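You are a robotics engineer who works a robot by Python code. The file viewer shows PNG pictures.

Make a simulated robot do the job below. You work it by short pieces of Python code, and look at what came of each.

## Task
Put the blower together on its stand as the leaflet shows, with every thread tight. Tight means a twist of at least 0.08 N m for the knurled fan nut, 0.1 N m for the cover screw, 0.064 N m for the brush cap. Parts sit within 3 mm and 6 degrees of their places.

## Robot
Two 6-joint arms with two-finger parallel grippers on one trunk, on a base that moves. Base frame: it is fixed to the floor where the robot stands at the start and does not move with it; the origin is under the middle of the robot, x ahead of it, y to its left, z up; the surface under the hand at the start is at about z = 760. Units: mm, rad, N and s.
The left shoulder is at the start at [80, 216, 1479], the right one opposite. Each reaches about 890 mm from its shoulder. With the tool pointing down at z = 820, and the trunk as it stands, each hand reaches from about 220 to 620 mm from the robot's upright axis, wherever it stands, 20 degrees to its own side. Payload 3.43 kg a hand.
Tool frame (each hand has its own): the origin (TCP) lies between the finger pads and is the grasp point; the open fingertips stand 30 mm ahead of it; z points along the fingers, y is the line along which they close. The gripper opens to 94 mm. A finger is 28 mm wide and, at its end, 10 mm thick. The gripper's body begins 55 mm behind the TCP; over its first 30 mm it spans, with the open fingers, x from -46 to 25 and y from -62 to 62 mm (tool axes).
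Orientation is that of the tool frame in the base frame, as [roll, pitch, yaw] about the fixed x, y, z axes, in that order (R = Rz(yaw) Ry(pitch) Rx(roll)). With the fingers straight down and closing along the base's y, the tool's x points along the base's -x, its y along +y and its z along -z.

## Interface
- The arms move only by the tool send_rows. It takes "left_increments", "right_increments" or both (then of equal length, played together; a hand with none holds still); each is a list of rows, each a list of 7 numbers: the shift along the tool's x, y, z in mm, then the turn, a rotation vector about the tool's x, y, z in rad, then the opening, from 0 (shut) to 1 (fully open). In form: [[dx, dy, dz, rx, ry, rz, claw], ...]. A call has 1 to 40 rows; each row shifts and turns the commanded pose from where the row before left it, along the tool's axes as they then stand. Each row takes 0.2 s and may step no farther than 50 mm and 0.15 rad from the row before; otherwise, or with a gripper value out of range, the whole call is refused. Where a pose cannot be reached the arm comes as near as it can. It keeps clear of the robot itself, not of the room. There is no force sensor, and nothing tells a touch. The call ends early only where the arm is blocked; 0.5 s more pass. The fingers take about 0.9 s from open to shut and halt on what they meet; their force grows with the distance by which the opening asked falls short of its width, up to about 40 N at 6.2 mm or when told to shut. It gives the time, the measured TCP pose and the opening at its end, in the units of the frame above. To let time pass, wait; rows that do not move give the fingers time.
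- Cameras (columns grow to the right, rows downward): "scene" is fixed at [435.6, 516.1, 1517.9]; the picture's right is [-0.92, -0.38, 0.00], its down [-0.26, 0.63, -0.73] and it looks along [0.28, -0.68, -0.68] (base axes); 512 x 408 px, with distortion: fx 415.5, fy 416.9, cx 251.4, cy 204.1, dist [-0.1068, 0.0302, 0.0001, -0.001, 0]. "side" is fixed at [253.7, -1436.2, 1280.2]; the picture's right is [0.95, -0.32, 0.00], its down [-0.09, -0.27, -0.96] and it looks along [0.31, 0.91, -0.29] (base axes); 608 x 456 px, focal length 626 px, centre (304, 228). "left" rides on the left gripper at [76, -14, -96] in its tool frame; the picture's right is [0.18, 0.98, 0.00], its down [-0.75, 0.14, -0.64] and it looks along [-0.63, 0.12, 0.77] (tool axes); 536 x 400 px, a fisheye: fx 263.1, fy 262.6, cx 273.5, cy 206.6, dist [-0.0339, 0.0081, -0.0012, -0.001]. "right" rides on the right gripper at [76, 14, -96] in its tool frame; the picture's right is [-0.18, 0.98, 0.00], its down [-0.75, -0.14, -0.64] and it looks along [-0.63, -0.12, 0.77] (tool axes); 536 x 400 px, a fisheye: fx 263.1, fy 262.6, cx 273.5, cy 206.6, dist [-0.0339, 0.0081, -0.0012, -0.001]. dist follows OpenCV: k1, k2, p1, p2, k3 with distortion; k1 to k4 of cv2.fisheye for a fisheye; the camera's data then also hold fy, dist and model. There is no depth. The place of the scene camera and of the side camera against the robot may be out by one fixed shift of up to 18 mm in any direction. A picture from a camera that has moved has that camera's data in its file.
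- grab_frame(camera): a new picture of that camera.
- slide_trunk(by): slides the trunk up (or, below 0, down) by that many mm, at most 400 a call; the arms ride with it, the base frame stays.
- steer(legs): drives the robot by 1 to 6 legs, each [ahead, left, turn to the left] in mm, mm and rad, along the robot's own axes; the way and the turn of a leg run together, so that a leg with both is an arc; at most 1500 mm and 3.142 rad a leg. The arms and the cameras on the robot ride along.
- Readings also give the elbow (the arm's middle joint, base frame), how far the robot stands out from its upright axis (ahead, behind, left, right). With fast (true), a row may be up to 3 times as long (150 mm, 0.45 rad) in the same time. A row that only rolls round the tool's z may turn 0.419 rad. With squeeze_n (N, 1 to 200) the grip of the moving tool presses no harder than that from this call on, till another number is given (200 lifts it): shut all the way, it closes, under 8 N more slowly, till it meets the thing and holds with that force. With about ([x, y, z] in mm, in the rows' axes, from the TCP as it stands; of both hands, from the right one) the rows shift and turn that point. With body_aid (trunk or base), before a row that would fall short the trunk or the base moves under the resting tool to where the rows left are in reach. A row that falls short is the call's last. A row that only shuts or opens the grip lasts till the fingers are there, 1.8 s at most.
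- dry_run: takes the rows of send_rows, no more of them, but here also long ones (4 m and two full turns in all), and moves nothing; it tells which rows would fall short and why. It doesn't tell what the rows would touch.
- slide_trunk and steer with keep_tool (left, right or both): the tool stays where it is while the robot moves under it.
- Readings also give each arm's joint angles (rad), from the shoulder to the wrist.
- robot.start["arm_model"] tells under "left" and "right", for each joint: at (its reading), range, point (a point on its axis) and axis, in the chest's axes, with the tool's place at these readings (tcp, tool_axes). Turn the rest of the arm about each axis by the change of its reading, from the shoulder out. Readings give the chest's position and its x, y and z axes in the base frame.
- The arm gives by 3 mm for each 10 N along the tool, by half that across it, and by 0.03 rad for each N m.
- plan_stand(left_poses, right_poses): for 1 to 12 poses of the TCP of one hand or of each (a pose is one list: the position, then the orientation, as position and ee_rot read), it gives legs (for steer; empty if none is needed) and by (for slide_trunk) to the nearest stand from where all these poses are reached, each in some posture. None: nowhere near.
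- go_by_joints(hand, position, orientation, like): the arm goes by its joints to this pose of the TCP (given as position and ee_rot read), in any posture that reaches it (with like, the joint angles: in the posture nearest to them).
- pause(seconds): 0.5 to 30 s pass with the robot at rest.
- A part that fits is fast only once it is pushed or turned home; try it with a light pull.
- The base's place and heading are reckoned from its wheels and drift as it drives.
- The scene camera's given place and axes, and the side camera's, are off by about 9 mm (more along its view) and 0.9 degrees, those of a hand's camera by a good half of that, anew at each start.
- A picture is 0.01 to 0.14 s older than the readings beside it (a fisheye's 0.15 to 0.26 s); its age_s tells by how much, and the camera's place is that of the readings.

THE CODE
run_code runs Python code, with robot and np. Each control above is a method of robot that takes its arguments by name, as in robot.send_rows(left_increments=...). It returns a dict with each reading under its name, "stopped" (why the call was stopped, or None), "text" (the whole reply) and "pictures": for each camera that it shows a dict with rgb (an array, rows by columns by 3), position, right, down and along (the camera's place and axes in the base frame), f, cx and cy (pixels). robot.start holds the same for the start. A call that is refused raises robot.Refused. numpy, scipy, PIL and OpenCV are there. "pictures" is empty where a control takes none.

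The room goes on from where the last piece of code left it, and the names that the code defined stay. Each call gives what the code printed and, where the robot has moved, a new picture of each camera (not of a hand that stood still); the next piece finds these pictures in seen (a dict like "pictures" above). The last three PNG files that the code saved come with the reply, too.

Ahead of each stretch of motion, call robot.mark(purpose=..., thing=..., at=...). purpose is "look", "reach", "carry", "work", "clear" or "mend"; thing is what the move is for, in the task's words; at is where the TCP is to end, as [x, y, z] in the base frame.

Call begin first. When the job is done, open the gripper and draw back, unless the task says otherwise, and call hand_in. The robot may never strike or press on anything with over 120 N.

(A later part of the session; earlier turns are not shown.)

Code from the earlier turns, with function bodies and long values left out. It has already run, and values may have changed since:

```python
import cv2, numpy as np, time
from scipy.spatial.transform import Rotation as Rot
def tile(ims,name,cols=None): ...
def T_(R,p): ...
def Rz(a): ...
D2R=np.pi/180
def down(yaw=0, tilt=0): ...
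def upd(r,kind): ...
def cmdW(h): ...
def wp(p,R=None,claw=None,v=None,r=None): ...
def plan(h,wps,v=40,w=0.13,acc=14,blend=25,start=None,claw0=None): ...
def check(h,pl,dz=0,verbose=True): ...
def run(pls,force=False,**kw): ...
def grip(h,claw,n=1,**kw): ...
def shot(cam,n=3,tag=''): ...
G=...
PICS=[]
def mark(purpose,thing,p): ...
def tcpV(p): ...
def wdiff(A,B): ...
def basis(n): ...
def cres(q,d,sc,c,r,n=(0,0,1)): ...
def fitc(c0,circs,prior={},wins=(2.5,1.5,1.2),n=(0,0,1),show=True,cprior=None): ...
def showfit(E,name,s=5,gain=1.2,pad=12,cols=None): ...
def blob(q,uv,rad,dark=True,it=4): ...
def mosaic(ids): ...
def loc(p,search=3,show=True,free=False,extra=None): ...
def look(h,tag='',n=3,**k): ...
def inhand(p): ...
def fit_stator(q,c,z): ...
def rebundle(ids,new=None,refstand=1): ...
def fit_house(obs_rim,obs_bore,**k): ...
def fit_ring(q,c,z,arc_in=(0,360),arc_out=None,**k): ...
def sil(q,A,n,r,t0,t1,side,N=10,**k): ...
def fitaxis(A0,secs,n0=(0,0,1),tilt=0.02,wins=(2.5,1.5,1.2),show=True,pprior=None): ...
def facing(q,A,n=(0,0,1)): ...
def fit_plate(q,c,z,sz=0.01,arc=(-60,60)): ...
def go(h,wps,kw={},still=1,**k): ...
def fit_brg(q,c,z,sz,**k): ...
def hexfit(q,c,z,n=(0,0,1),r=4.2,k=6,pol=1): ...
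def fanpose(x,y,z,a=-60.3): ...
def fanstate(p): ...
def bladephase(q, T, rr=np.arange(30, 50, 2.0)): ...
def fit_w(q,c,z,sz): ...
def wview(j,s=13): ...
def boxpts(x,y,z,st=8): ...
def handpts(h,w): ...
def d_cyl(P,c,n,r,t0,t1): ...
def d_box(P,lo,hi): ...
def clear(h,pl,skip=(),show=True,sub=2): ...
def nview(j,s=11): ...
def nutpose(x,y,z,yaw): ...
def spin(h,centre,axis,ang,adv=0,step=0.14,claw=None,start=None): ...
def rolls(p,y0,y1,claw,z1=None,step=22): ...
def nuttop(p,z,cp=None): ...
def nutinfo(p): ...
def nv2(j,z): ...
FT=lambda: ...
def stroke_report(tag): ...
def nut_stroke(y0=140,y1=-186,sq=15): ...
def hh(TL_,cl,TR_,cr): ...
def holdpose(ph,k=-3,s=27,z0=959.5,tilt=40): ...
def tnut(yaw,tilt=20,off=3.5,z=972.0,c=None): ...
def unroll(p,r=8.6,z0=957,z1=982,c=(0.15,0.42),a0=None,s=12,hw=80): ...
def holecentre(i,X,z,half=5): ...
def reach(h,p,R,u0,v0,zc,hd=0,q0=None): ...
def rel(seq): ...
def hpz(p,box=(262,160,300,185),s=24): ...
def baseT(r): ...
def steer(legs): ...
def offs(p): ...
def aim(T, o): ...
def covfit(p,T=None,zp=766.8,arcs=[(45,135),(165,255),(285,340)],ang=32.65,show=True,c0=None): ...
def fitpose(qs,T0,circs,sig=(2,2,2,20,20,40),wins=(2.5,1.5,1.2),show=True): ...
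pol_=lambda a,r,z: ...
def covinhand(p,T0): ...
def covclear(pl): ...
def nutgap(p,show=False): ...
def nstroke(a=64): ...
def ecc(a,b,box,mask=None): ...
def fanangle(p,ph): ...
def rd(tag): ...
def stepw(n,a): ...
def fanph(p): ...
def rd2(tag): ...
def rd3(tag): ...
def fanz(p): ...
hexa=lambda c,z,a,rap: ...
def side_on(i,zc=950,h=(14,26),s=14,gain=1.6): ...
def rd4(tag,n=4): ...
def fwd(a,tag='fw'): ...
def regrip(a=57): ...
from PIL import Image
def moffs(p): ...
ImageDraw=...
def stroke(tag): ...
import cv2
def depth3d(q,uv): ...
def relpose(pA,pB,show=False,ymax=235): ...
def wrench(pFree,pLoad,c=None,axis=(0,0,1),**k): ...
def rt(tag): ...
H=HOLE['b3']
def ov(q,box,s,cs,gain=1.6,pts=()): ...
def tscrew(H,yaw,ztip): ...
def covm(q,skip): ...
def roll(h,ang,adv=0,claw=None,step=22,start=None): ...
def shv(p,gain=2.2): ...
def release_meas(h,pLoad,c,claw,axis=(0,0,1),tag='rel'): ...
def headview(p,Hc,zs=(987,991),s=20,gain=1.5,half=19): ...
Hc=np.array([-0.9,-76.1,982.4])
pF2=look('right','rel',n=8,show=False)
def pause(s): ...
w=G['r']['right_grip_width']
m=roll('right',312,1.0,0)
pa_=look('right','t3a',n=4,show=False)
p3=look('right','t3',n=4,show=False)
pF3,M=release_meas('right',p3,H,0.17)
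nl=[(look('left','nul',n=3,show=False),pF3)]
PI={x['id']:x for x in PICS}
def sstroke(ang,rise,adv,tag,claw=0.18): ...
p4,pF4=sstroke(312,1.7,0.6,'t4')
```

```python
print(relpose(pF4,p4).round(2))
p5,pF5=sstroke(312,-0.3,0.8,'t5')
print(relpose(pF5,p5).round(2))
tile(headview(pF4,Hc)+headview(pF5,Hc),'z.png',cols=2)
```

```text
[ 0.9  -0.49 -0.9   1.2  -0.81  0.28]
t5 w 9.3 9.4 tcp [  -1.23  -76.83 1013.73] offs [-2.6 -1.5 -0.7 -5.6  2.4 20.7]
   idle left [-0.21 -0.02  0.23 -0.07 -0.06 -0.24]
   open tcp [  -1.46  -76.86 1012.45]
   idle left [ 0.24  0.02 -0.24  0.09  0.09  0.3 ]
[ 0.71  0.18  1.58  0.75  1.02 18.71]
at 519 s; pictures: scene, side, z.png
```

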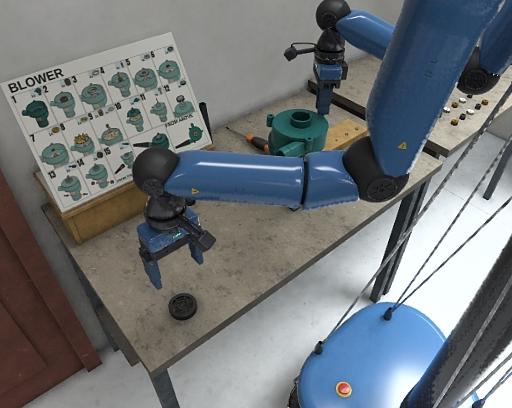

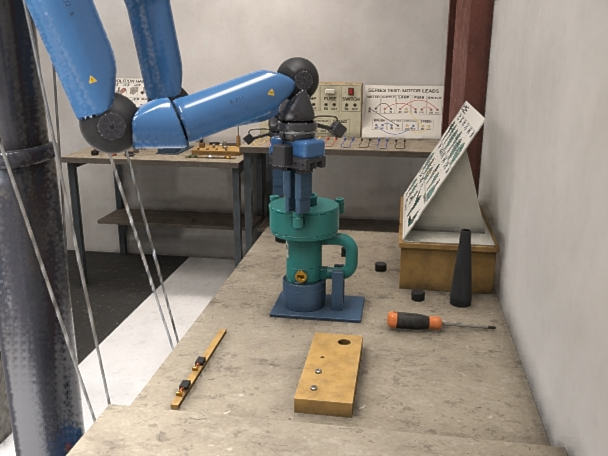

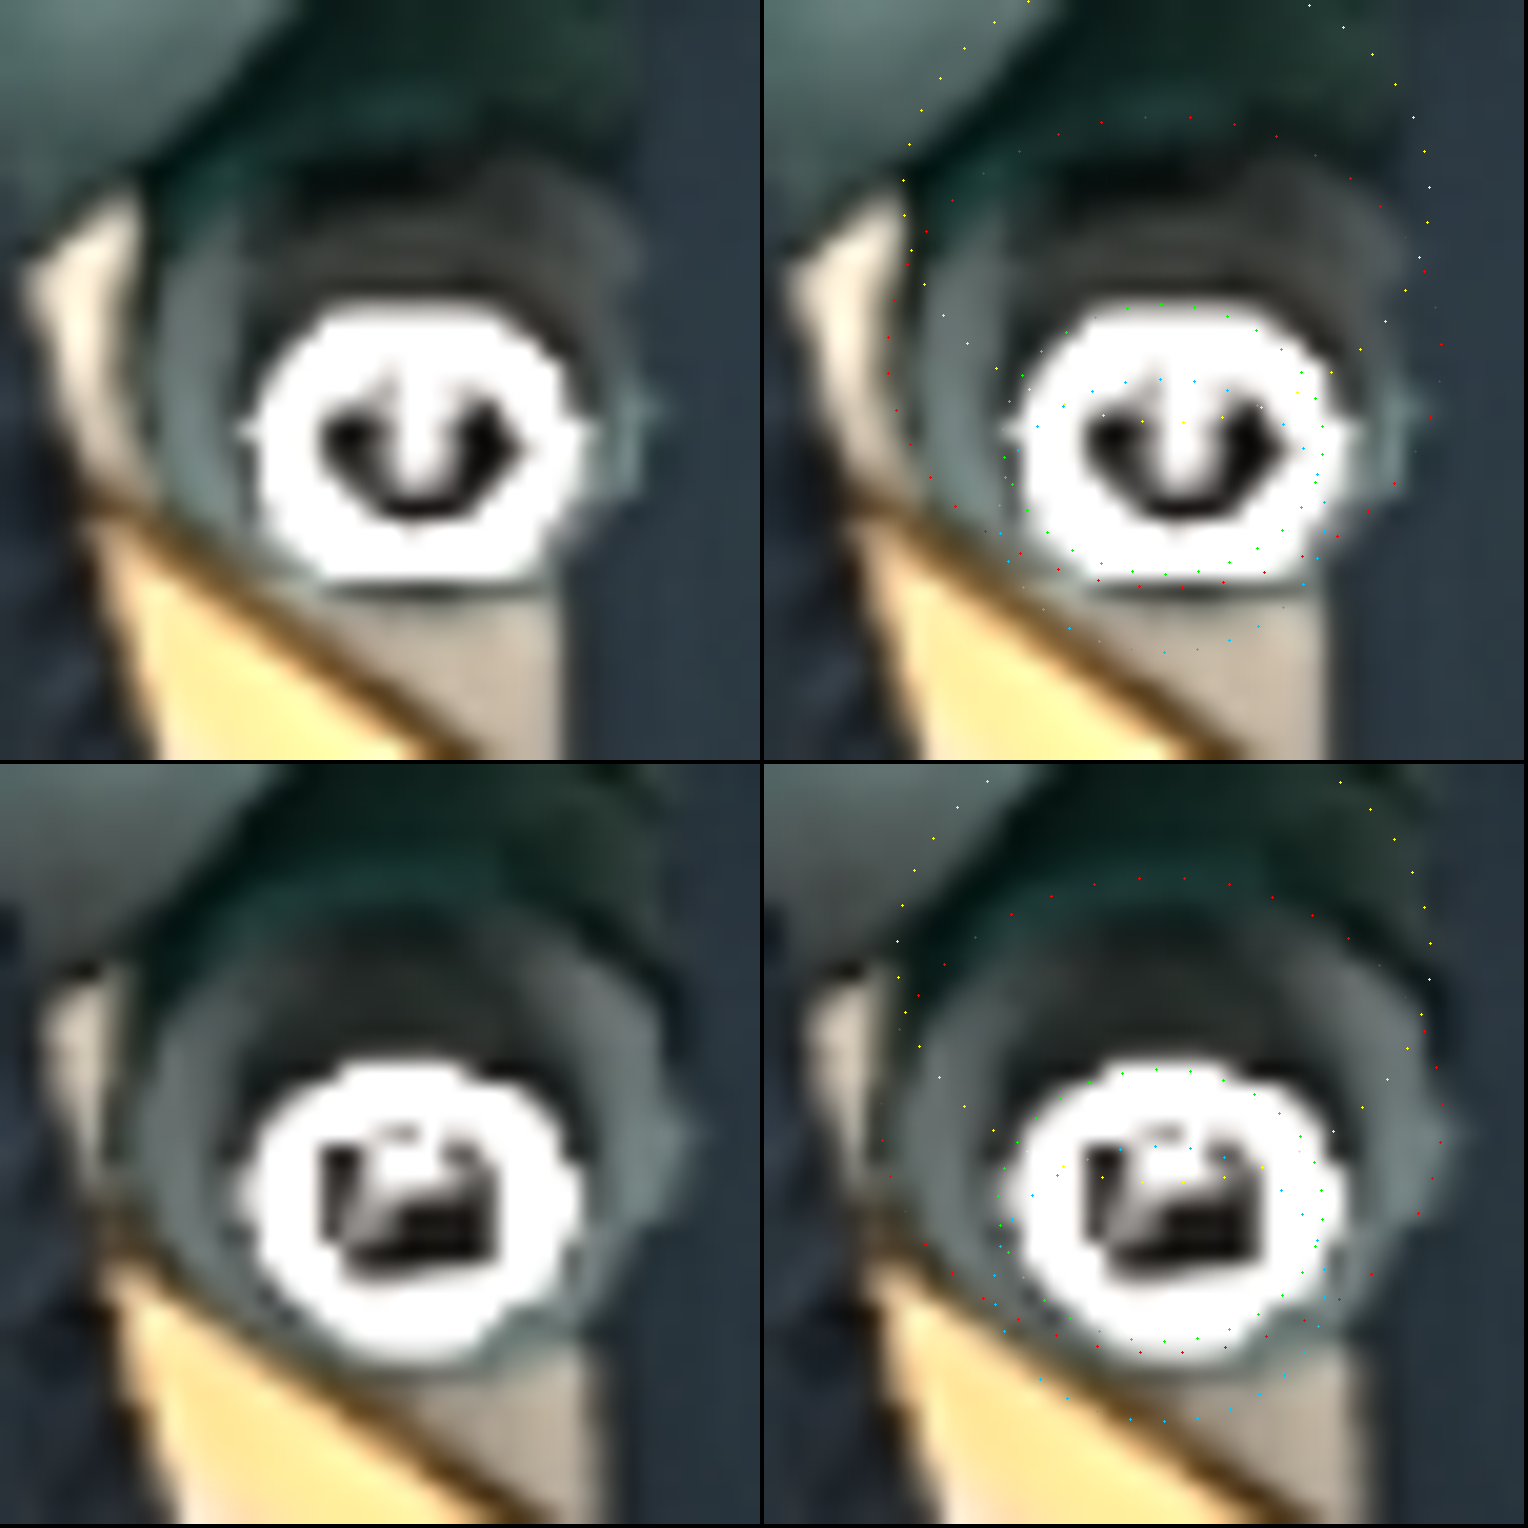

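```python
def finaltwist(rise,tag,ang=40,claw=0.18):
    m=roll('right',-ang,-rise,claw); run({'right':m}); grip('right',0,1)
    T=cmdW('right'); m=[(T@T_(Rz(a*D2R),[0,0,0]),0) for a in np.array([0.15,0.4,0.62,0.78,0.88,0.94,0.98,1.0])*ang]
    run({'right':m}); pause(1.5); p=look('right',tag,n=4,show=False); print('w',G['r']['right_grip_width'],offs(p).round(1),tcpV(p)[:3,3].round(2))
    grip('right',claw,1); pause(0.5); pF=look('right',tag+'o',n=6,show=False); F,M,x=wrench(pF,p,c=H); print('F',F.round(1),'twist %.3f'%M,x.round(2),tcpV(pF)[:3,3].round(2)); return p,pF
p6,pF6=finaltwist(0.6,'t6')
tile(headview(pF5,Hc)+headview(pF6,Hc),'z.png',cols=2)
```

```text
w 9.1 [-2.6 -1.  -1.4 -0.7 -0.   9.4] [  -1.22  -76.35 1013.59]
F [0.2 0.1 1.2] twist -0.002 [ 0.03  0.01  0.37  0.06 -0.19 -0.05] [  -1.32  -76.25 1013.18]
at 526 s; pictures: scene, side, z.png
```

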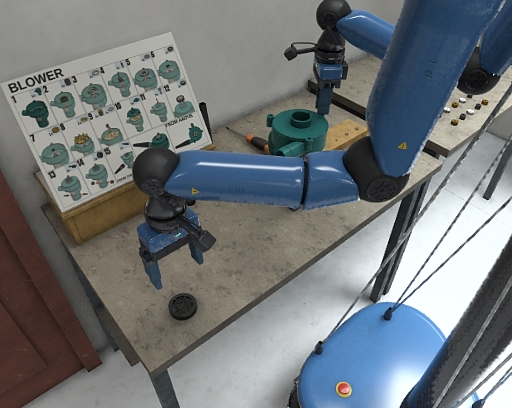

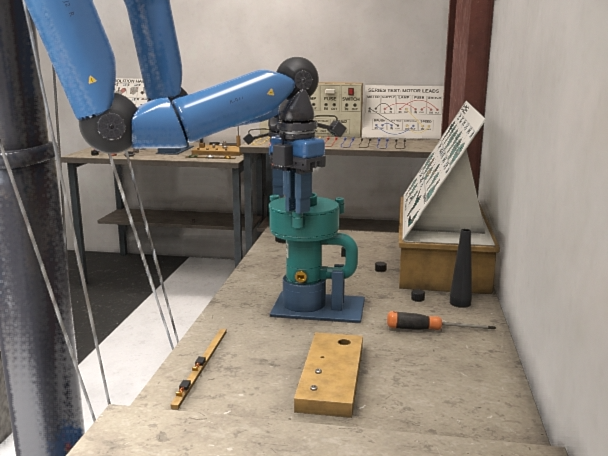

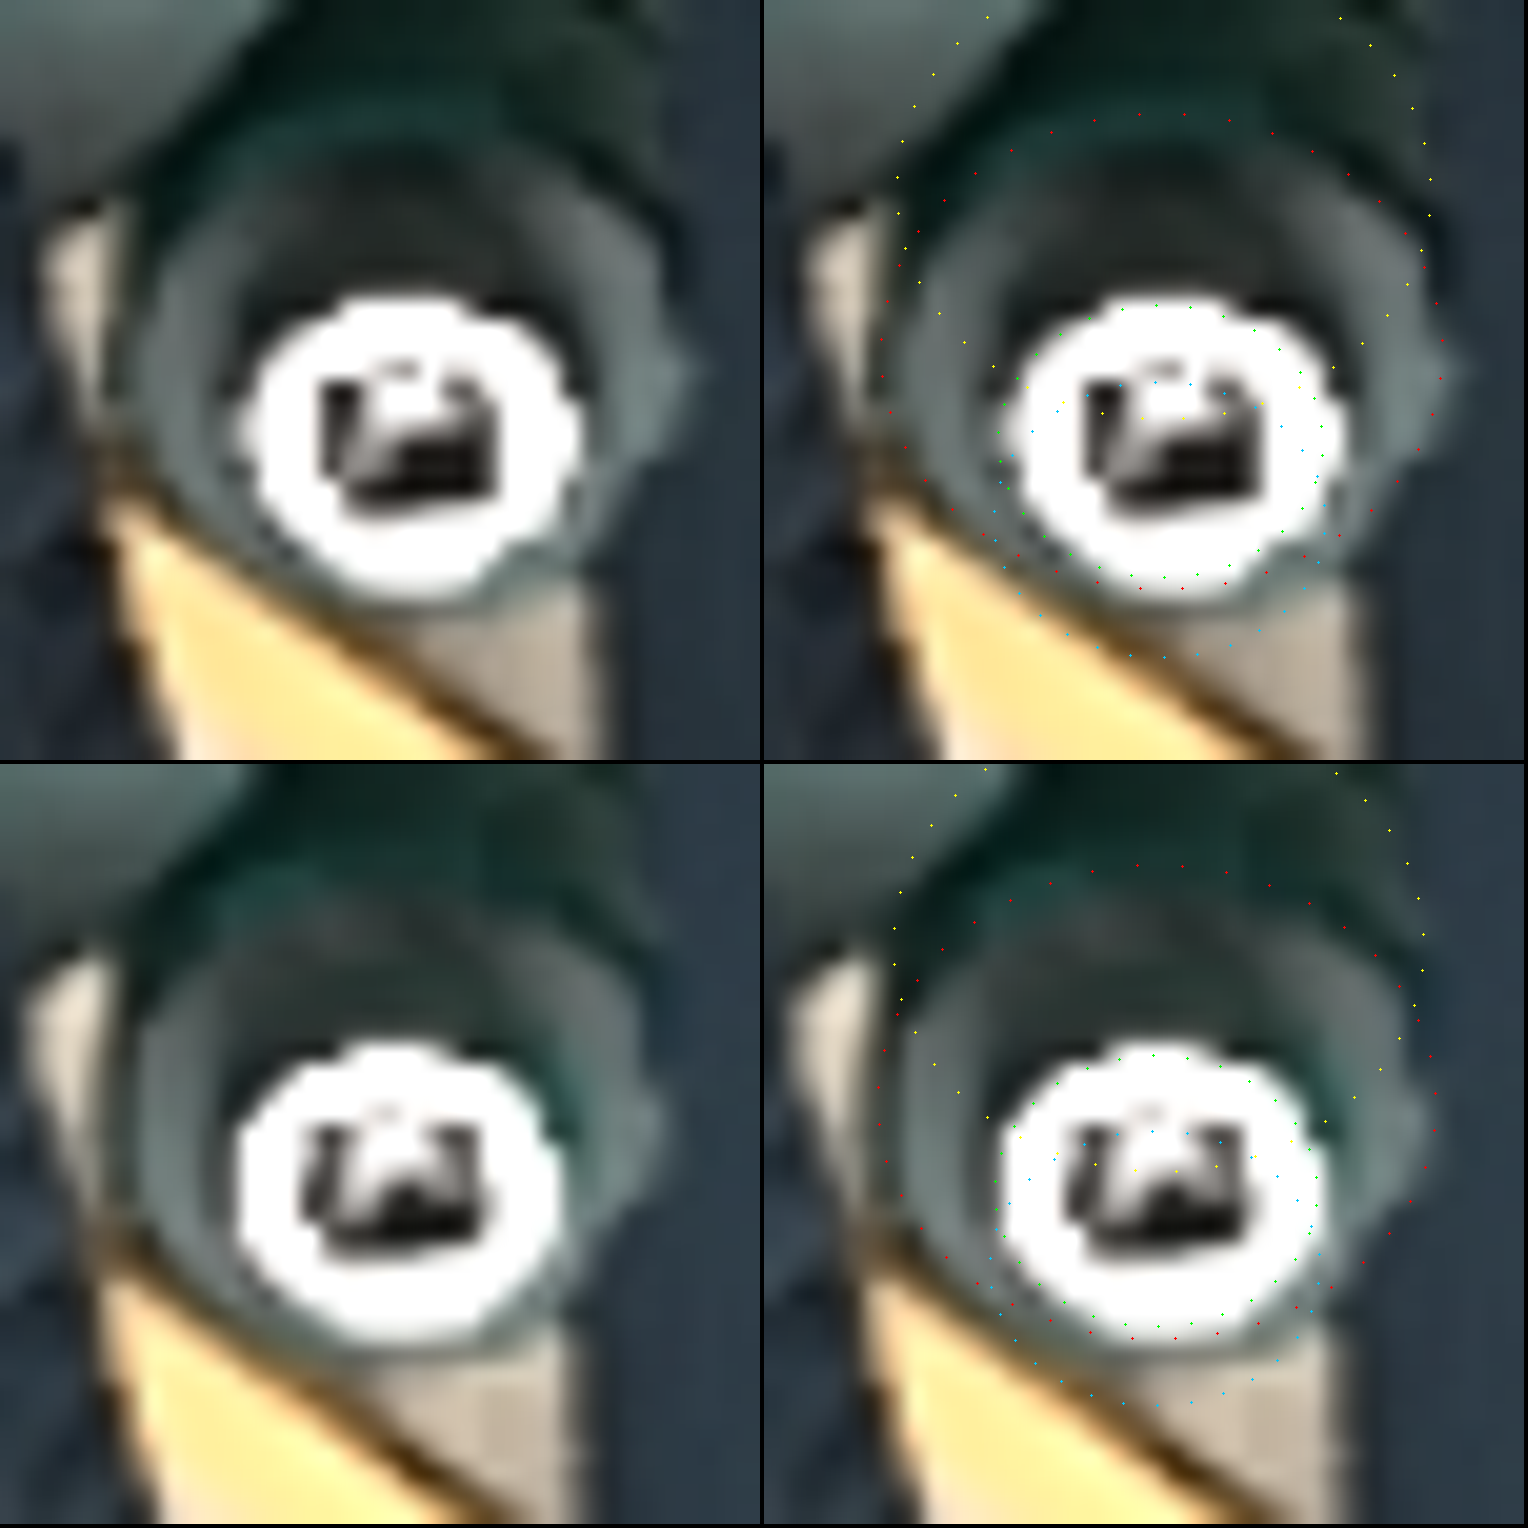

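```python
mark('work','cover screw',cmdW('right')[:3,3])
grip('right',0,1); T=cmdW('right'); pg0=look('right','g0',n=4,show=False)
run({'right':[(T@T_(np.eye(3),[d,0,0]),0) for d in (1.5,3,4.5,5.5,5.5,5.5)]})
pg1=look('right','g1',n=4,show=False); x=relpose(pg0,pg1); R=tcpV(pg0)[:3,:3]
print('moved (tool axes)',(R.T@x[:3]).round(2),(R.T@x[3:]).round(1),'w',G['r']['right_grip_width'])
tile([shv(pg0),shv(pg1)],'z.png')
```

```text
moved (tool axes) [ 2.26  0.13 -2.32] [-0.9 -2.5 -1.2] w 9.6
at 528 s; pictures: scene, right, side, z.png
```

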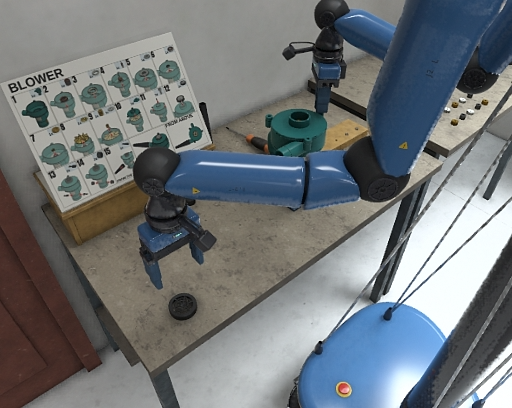

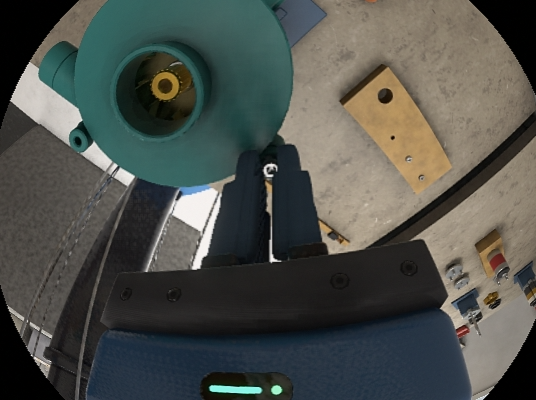

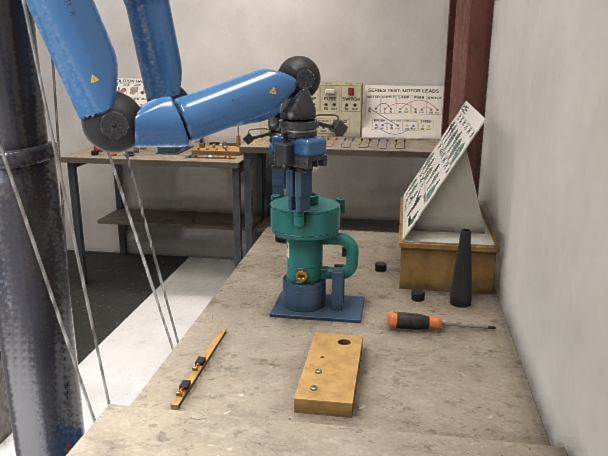

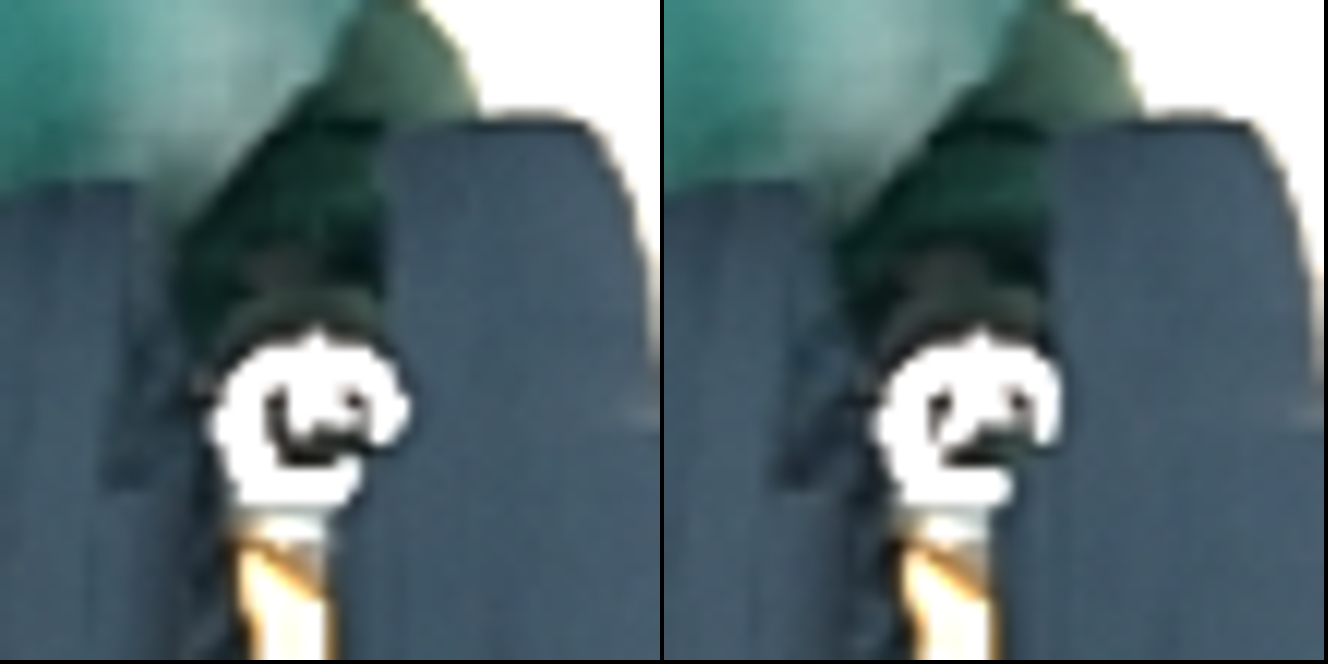

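```python
def measW(p): 
    h=p['cam']; r=p['r']; return G['TWO'][p['stand']]@T_(Rot.from_euler('xyz',r[h+'_ee_rot']).as_matrix(),np.array(r[h+'_position']))
d=wdiff(measW(pg1),measW(pg0)); print('meas',(R.T@d[:3]).round(2),(R.T@d[3:]).round(1)); d=wdiff(tcpV(pg1),tcpV(pg0)); print('vis',(R.T@d[:3]).round(2),(R.T@d[3:]).round(1))
print(relpose(pg0,pg1,show=True), pg0['r']['chest position'],pg1['r']['chest position'])
def flowpic(pA,pB,name,k=15):
    a8,b8=[np.clip(p['f32'].mean(2)*1.2,0,255).astype(np.uint8) for p in (pA,pB)]
    u=cv2.goodFeaturesToTrack(a8,600,0.003,7,blockSize=7).reshape(-1,2); v,st,e=cv2.calcOpticalFlowPyrLK(a8,b8,u,None,winSize=(13,13),maxLevel=2,criteria=(3,50,0.001))
    im=Image.fromarray(pA['f32'].clip(0,255).astype(np.uint8)).resize((1608,1200)); dr=ImageDraw.Draw(im)
    for a,b,s_ in zip(u,v,st):
        if s_ and np.hypot(*(b-a))<6: dr.line([*(a*3),*(a*3+(b-a)*k)],fill=(255,0,0)); dr.ellipse([*(a*3-2),*(a*3+2)],fill=(255,255,0))
    im.save(name)
flowpic(pg0,pg1,'fl.png',k=25)
```

```text
meas [ 3.97  1.7  -3.38] [-1. -9. -0.]
vis [ 3.34  0.4  -1.53] [-1.  -6.6 -0.3]
n [  1 127 102] sd 0.18 +- [0.1  0.1  0.13 0.28 0.25 0.19]
[ 1.48  1.71  2.32 -2.55  0.81  1.22] [218.0, -145.5, 1505.3] [216.6, -146.5, 1505.3]
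at 528 s; pictures: fl.png
```

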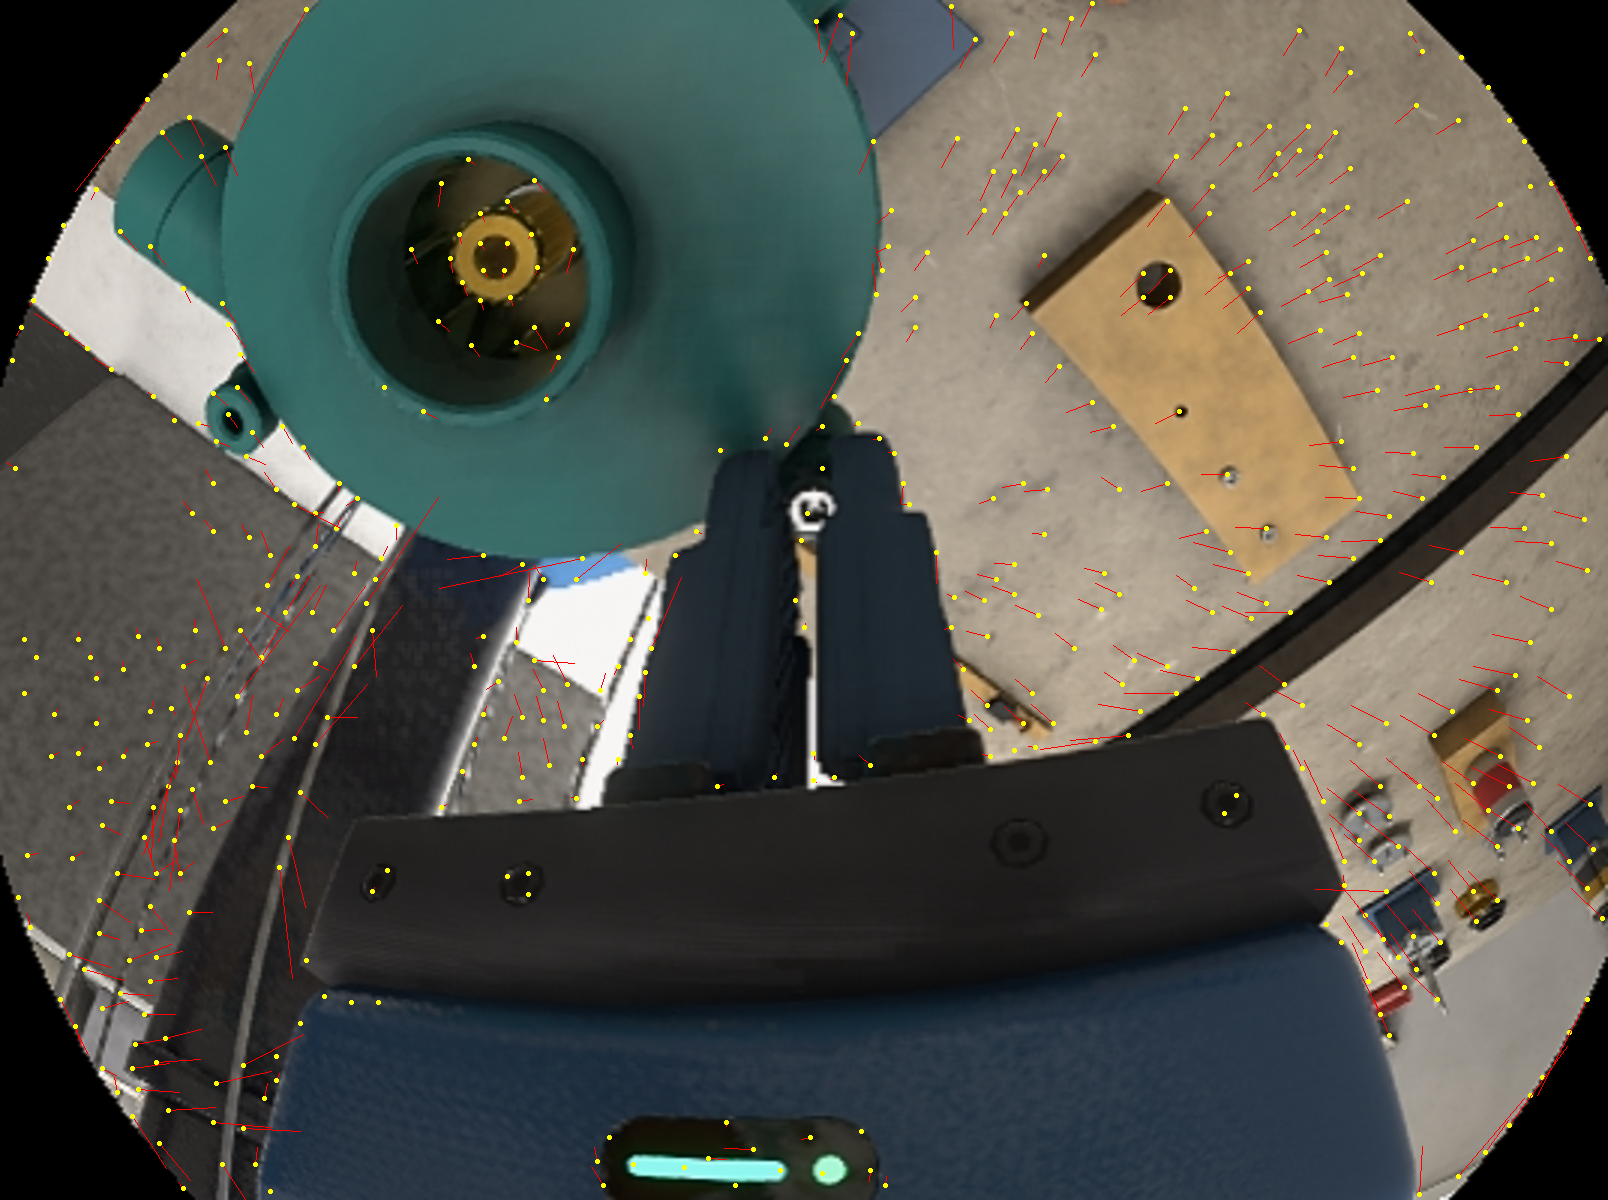

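```python
sA=(shot('side',n=10),shot('scene',n=10))
run({'right':[(T@T_(np.eye(3),[d,0,0]),0) for d in (4,2,0.5,0,0,0)]})
pg2=look('right','g2',n=4,show=False); x=relpose(pg0,pg2); print('moved (tool axes)',(R.T@x[:3]).round(2),(R.T@x[3:]).round(1))
sB=(shot('side',n=10),shot('scene',n=10))
def dif(a,b,box,s):
    A,B=[p['f32'][box[1]:box[3],box[0]:box[2]] for p in (a,b)]; B=B*A.mean()/B.mean()
    return [np.array(Image.fromarray(np.clip(I,0,255).astype(np.uint8)).resize(((box[2]-box[0])*s,(box[3]-box[1])*s),Image.BICUBIC)) for I in (A,128+3*(A-B))]
tile(dif(sA[0],sB[0],(255,170,380,335),6),'z.png'); tile(dif(sA[1],sB[1],(240,90,350,220),7),'z2.png')
```

```text
moved (tool axes) [ 0.54  0.45 -0.2 ] [-0.7 -0.9  0.8]
at 529 s; pictures: scene, right, side, z.png, z2.png
```

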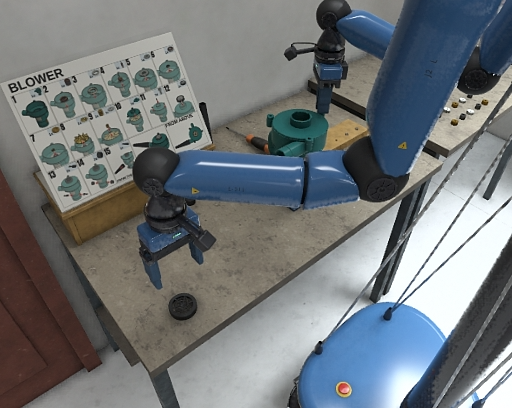

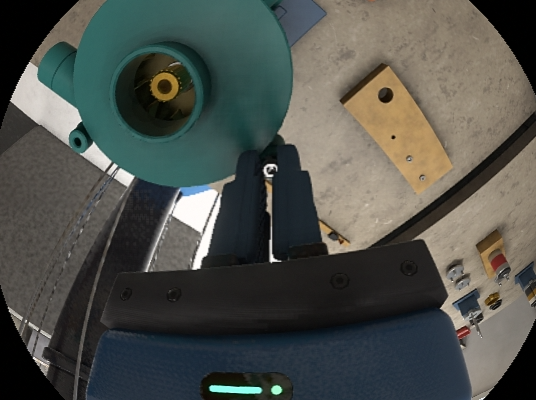

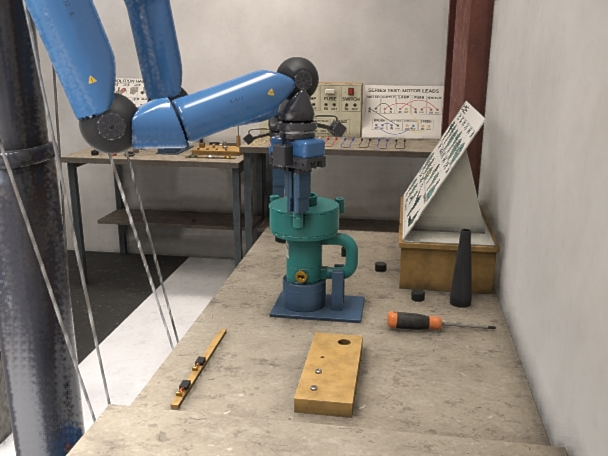

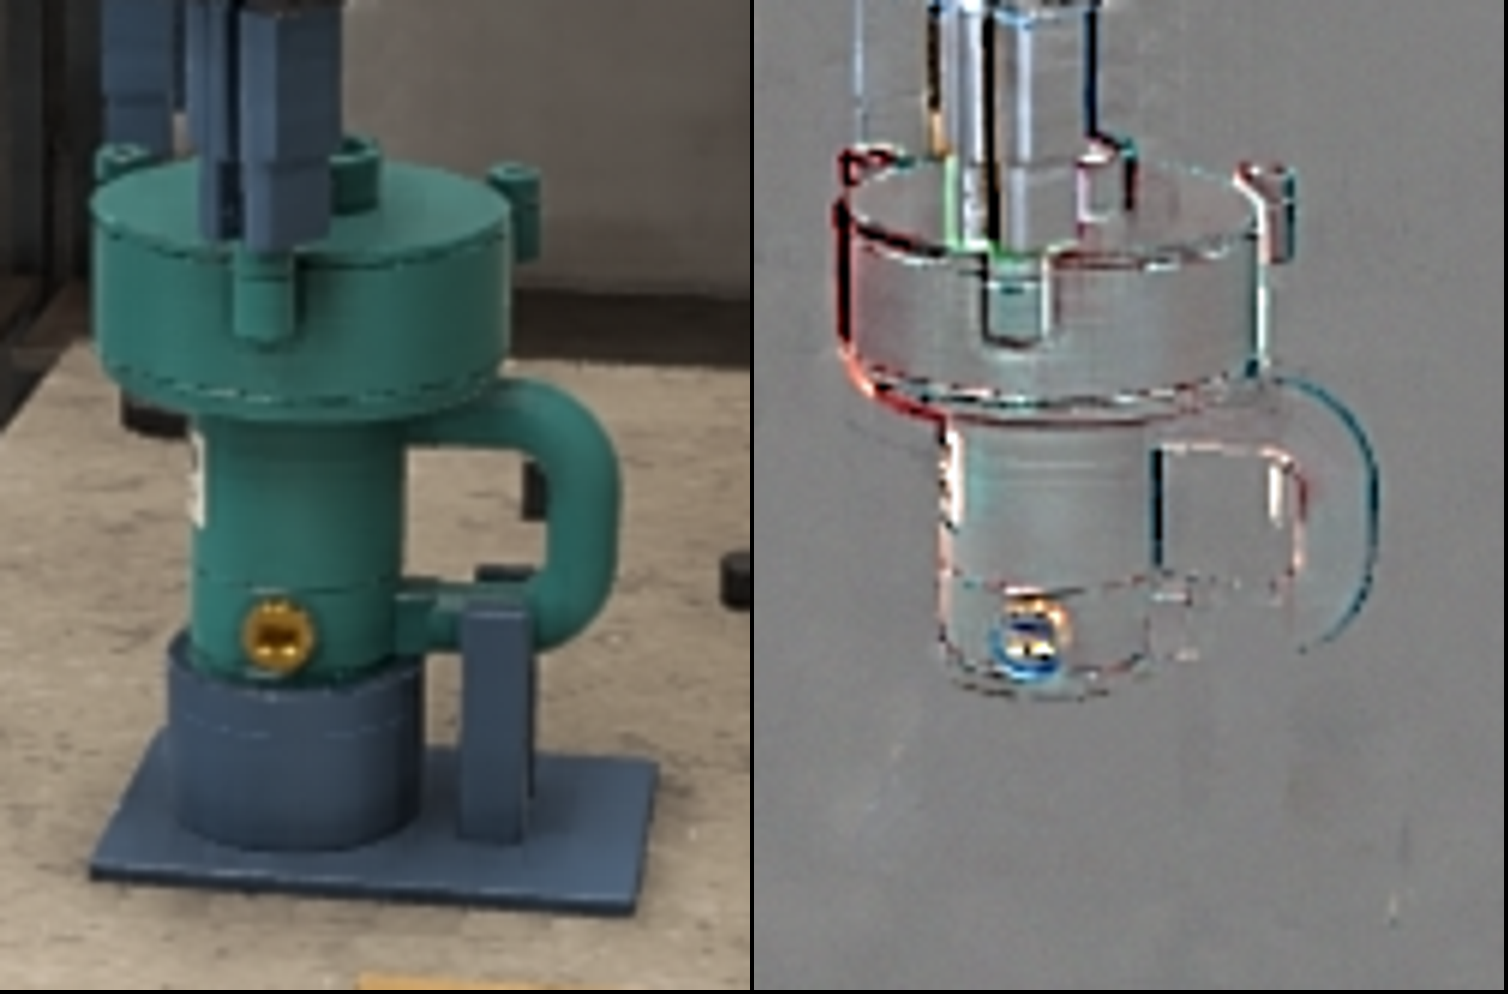

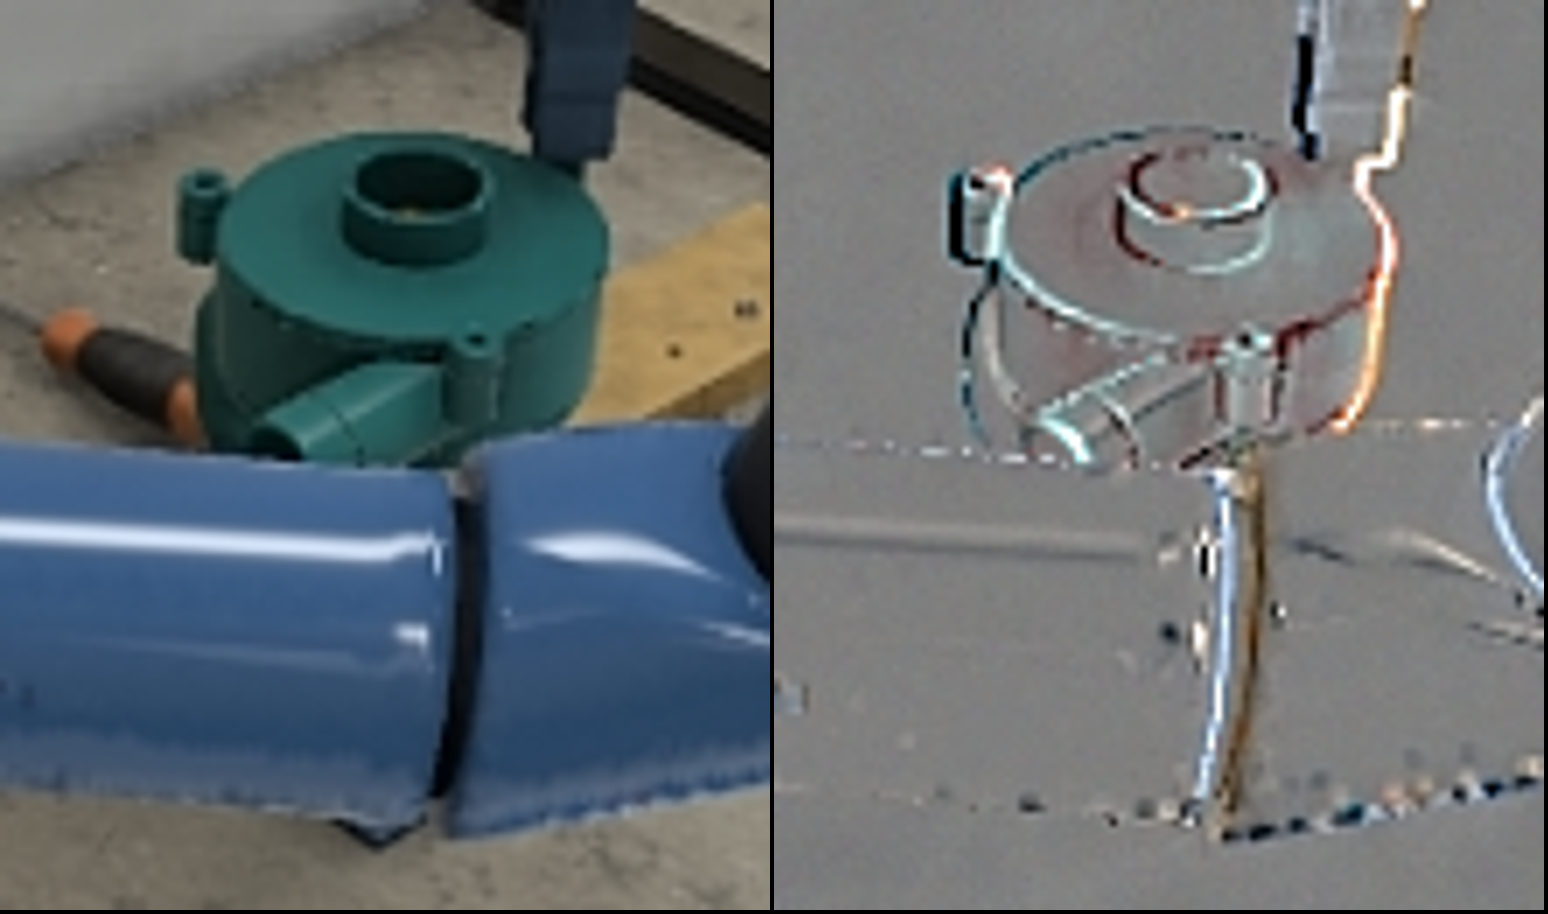

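```python
run({'right':[(T@T_(np.eye(3),[d,0,0]),0) for d in (2.5,5.5,8,10,10.5,10.5,10.5)]})
pg3=look('right','g3',n=4,show=False); x=relpose(pg0,pg3)
print('moved (tool axes)',(R.T@x[:3]).round(2),(R.T@x[3:]).round(1),'w',G['r']['right_grip_width'])
def chestW(p):
    r=p['r']; return G['TWO'][p['stand']]@T_(np.array(r['chest axes']).reshape(3,3).T,np.array(r['chest position']))
d=wdiff(measW(pg3),measW(pg0)); print('meas',(R.T@d[:3]).round(2)); d=wdiff(tcpV(pg3),tcpV(pg0)); print('vis',(R.T@d[:3]).round(2))
print('chest',wdiff(chestW(pg3),chestW(pg0)).round(2), pg3['r']['chest axes'],pg0['r']['chest axes'])
print(np.round(np.array(pg3['r']['right_joint angles'])-pg0['r']['right_joint angles'],3))
run({'right':[(T@T_(np.eye(3),[d,0,0]),0) for d in (8,5,2,0.5,0,0)]})
pg4=look('right','g4',n=4,show=False); x=relpose(pg0,pg4); print('back (tool axes)',(R.T@x[:3]).round(2),(R.T@x[3:]).round(1))
tile([shv(pg0),shv(pg3),shv(pg4)],'z.png'); flowpic(pg0,pg3,'fl.png',k=15)
```

```text
moved (tool axes) [ 6.18  0.22 -4.59] [-0.4 -2.7  2.1] w 9.6
meas [ 7.67  1.3  -4.87]
vis [ 7.76  0.36 -3.47]
chest [-2.25 -1.52 -0.4   1.07 -1.12 -0.09] [[0.8852, -0.4652, 0.0009], [0.4652, 0.8852, 0.001], [-0.0013, -0.0004, 1.0]] [[0.8852, -0.4651, -0.0002], [0.4651, 0.8852, -0.0001], [0.0002, 0.0, 1.0]]
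[-0.01  0.03  0.   -0.03 -0.01 -0.01  0.01]
back (tool axes) [ 0.8   0.26 -0.41] [ 0.1 -0.   0.6]
at 532 s; pictures: scene, side, z.png, fl.png
```

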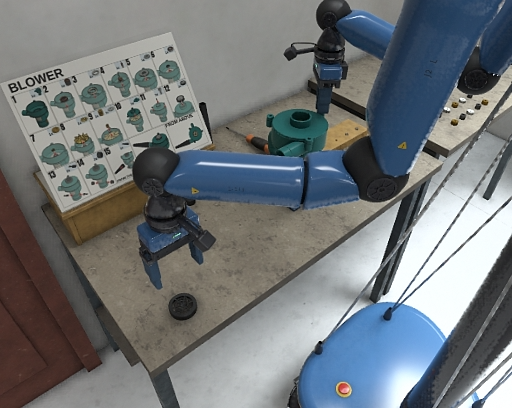

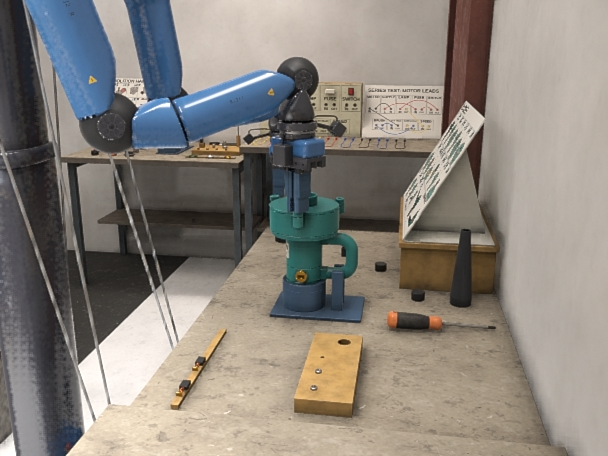

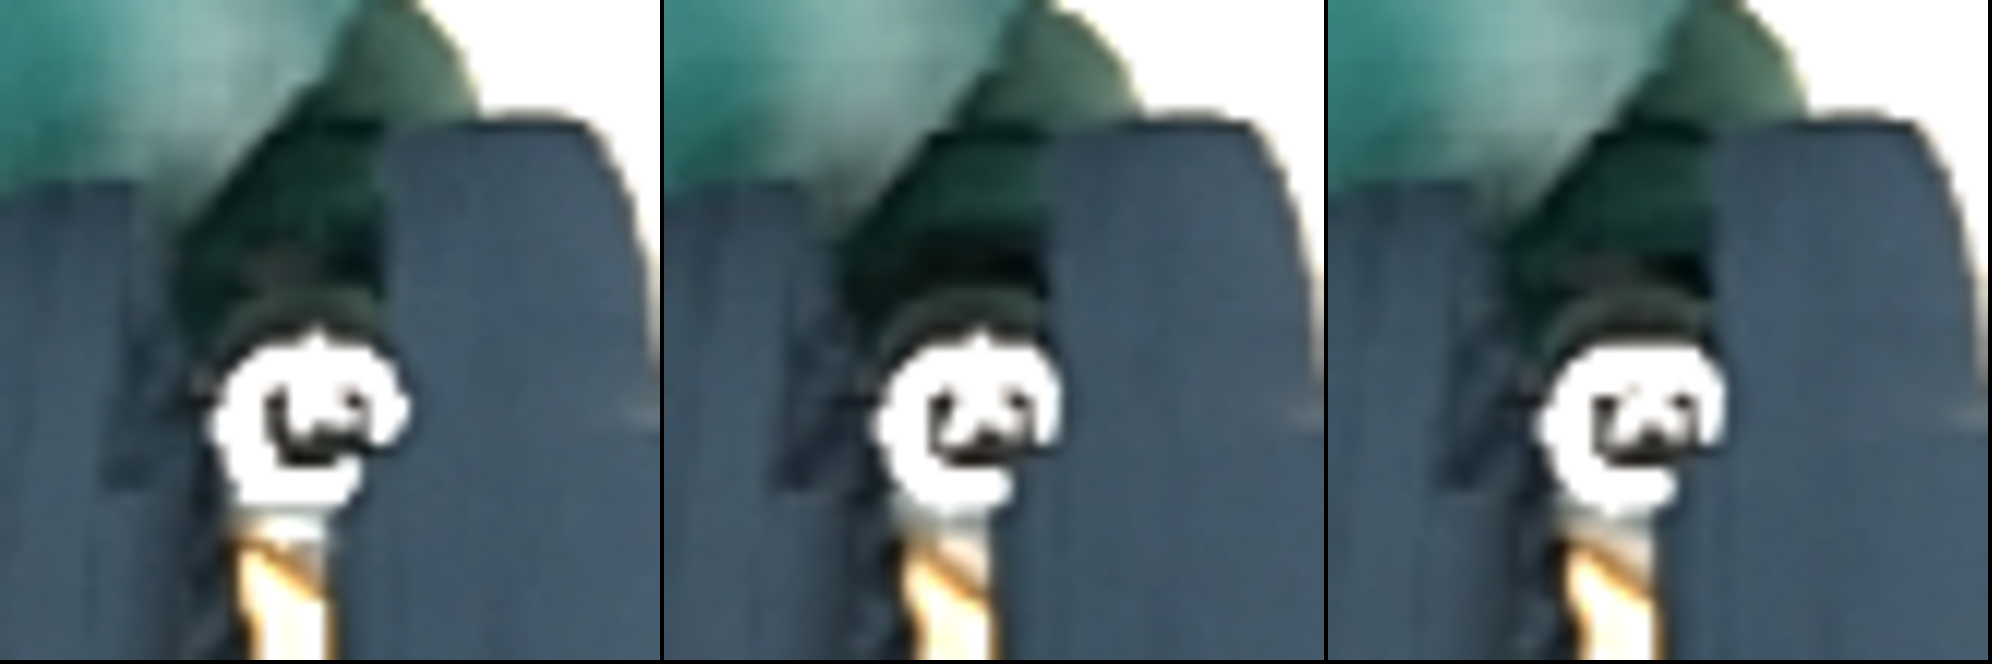

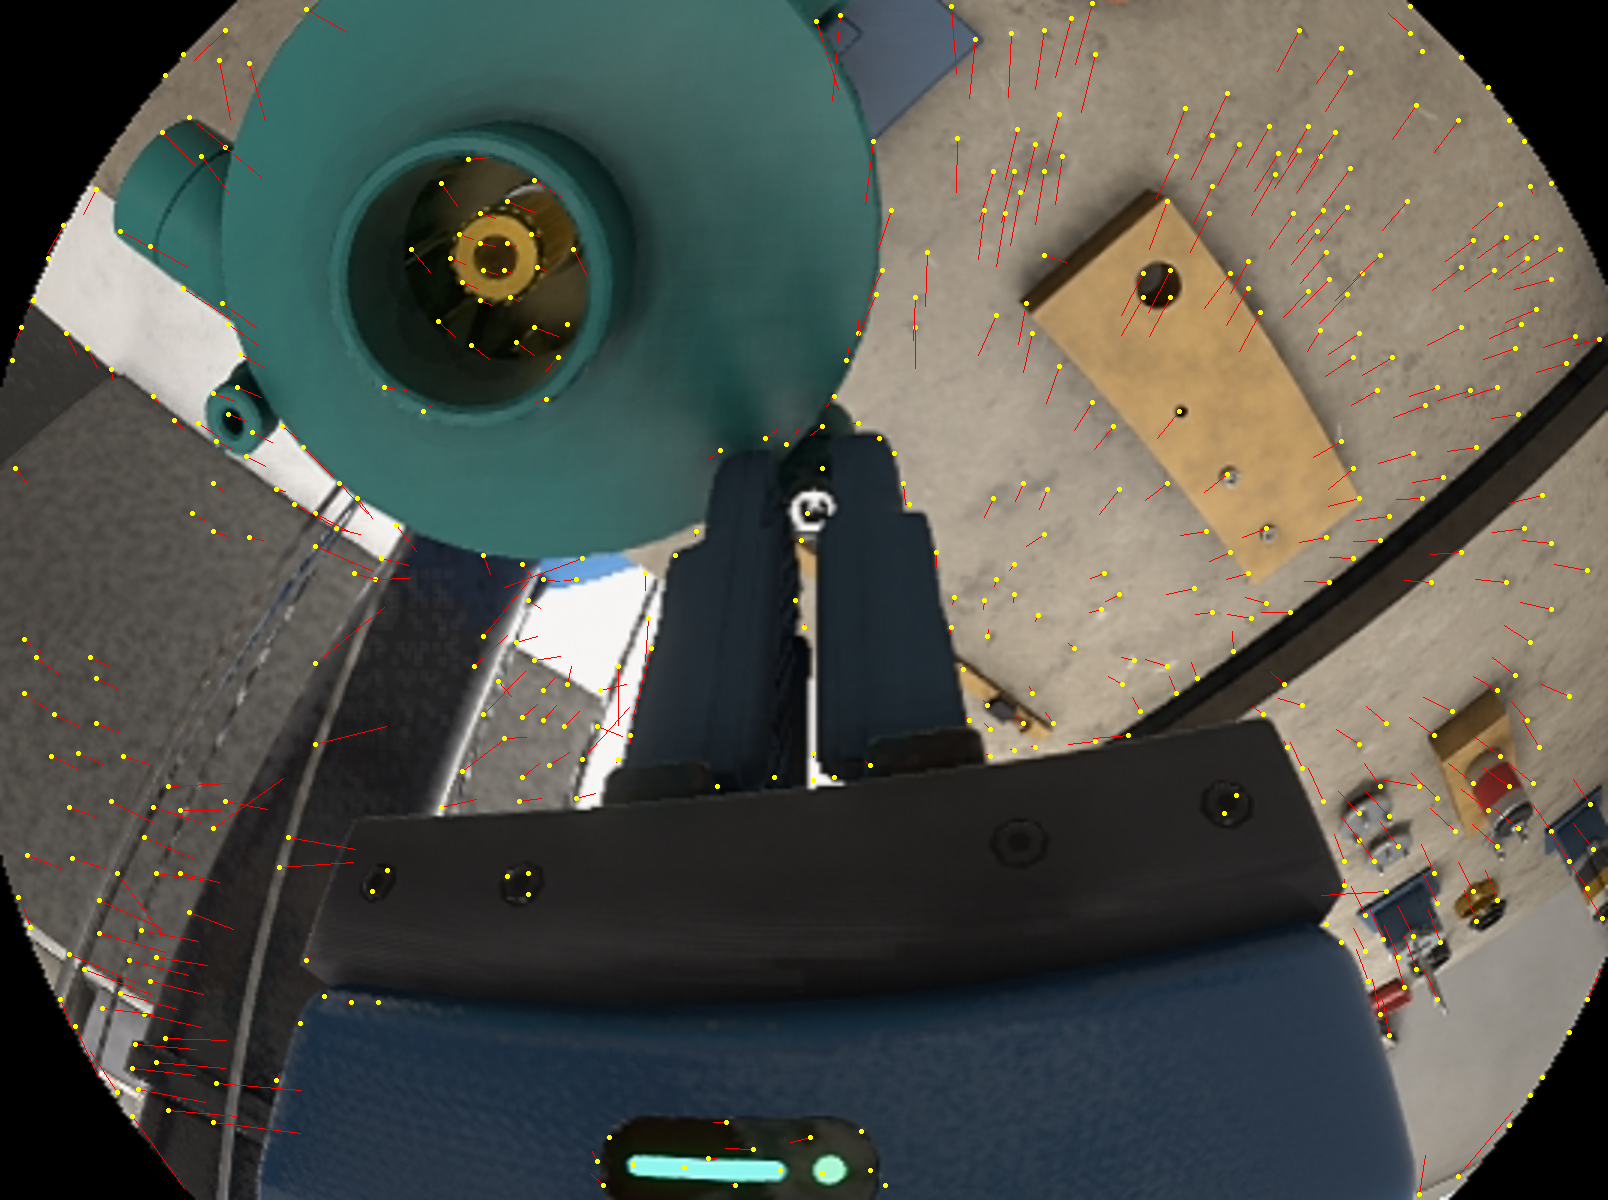

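```python
def yawof(T): return np.degrees(np.arctan2(-T[1,0],-T[0,0]))
def downpath(h,pts,y0,y1,claws,v=36,blend=30,i0=2,i1=2):
    """path through pts with the tool upright, the roll spread over the middle rows"""
    T0=cmdW(h); R0=down(y0); base=plan(h,[wp(p[0],R0,v=p[1]) if isinstance(p,tuple) else wp(p,R0) for p in pts],v=v,blend=blend,start=T_(R0,T0[:3,3])); n=len(base); m=n-i0-i1
    w=np.ones(m); w[0]=w[-1]=0.5; s=np.r_[np.zeros(i0),np.cumsum(w)/w.sum(),np.ones(i1)]
    print('rows',n,'max roll',round(abs(y1-y0)/w.sum(),1))
    return [(T_(down(y0+(y1-y0)*t),A[:3,3]),claws[0]+(claws[1]-claws[0])*t) for (A,_),t in zip(base,s)]
mark('clear','cover screw',cmdW('right')[:3,3]+[0,0,25]); grip('right',0.18,1)
T=cmdW('right'); P=T[:3,3].copy(); y0=yawof(T); print(y0)
S2=np.array([66.9,-300.3,788.5]); mark('reach','cover screw',[S2[0],S2[1],830])
pl=downpath('right',[(P+[0,0,22],14),[30,-170,1030],[66,-296,880],([S2[0]+1.5,S2[1]+0.3,830],22)],y0,150,(0.18,0.22),v=26)
check('right',pl); clear('right',pl)
```

```text
-128.45849103725882
rows 17 max roll 23.2
right rows 17 worst margin,joint,row (np.float64(0.053), 5, 2) err 0.0 end q [ 0.1   0.34  0.    0.89  0.   -1.23 -2.72]
right clearance {'volute': (20.5, 0), 'bosses': (20.5, 0), 'block': (16.0, 16), 'bench': (39.9, 16)}
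at 533 s; pictures: scene, right, side
```

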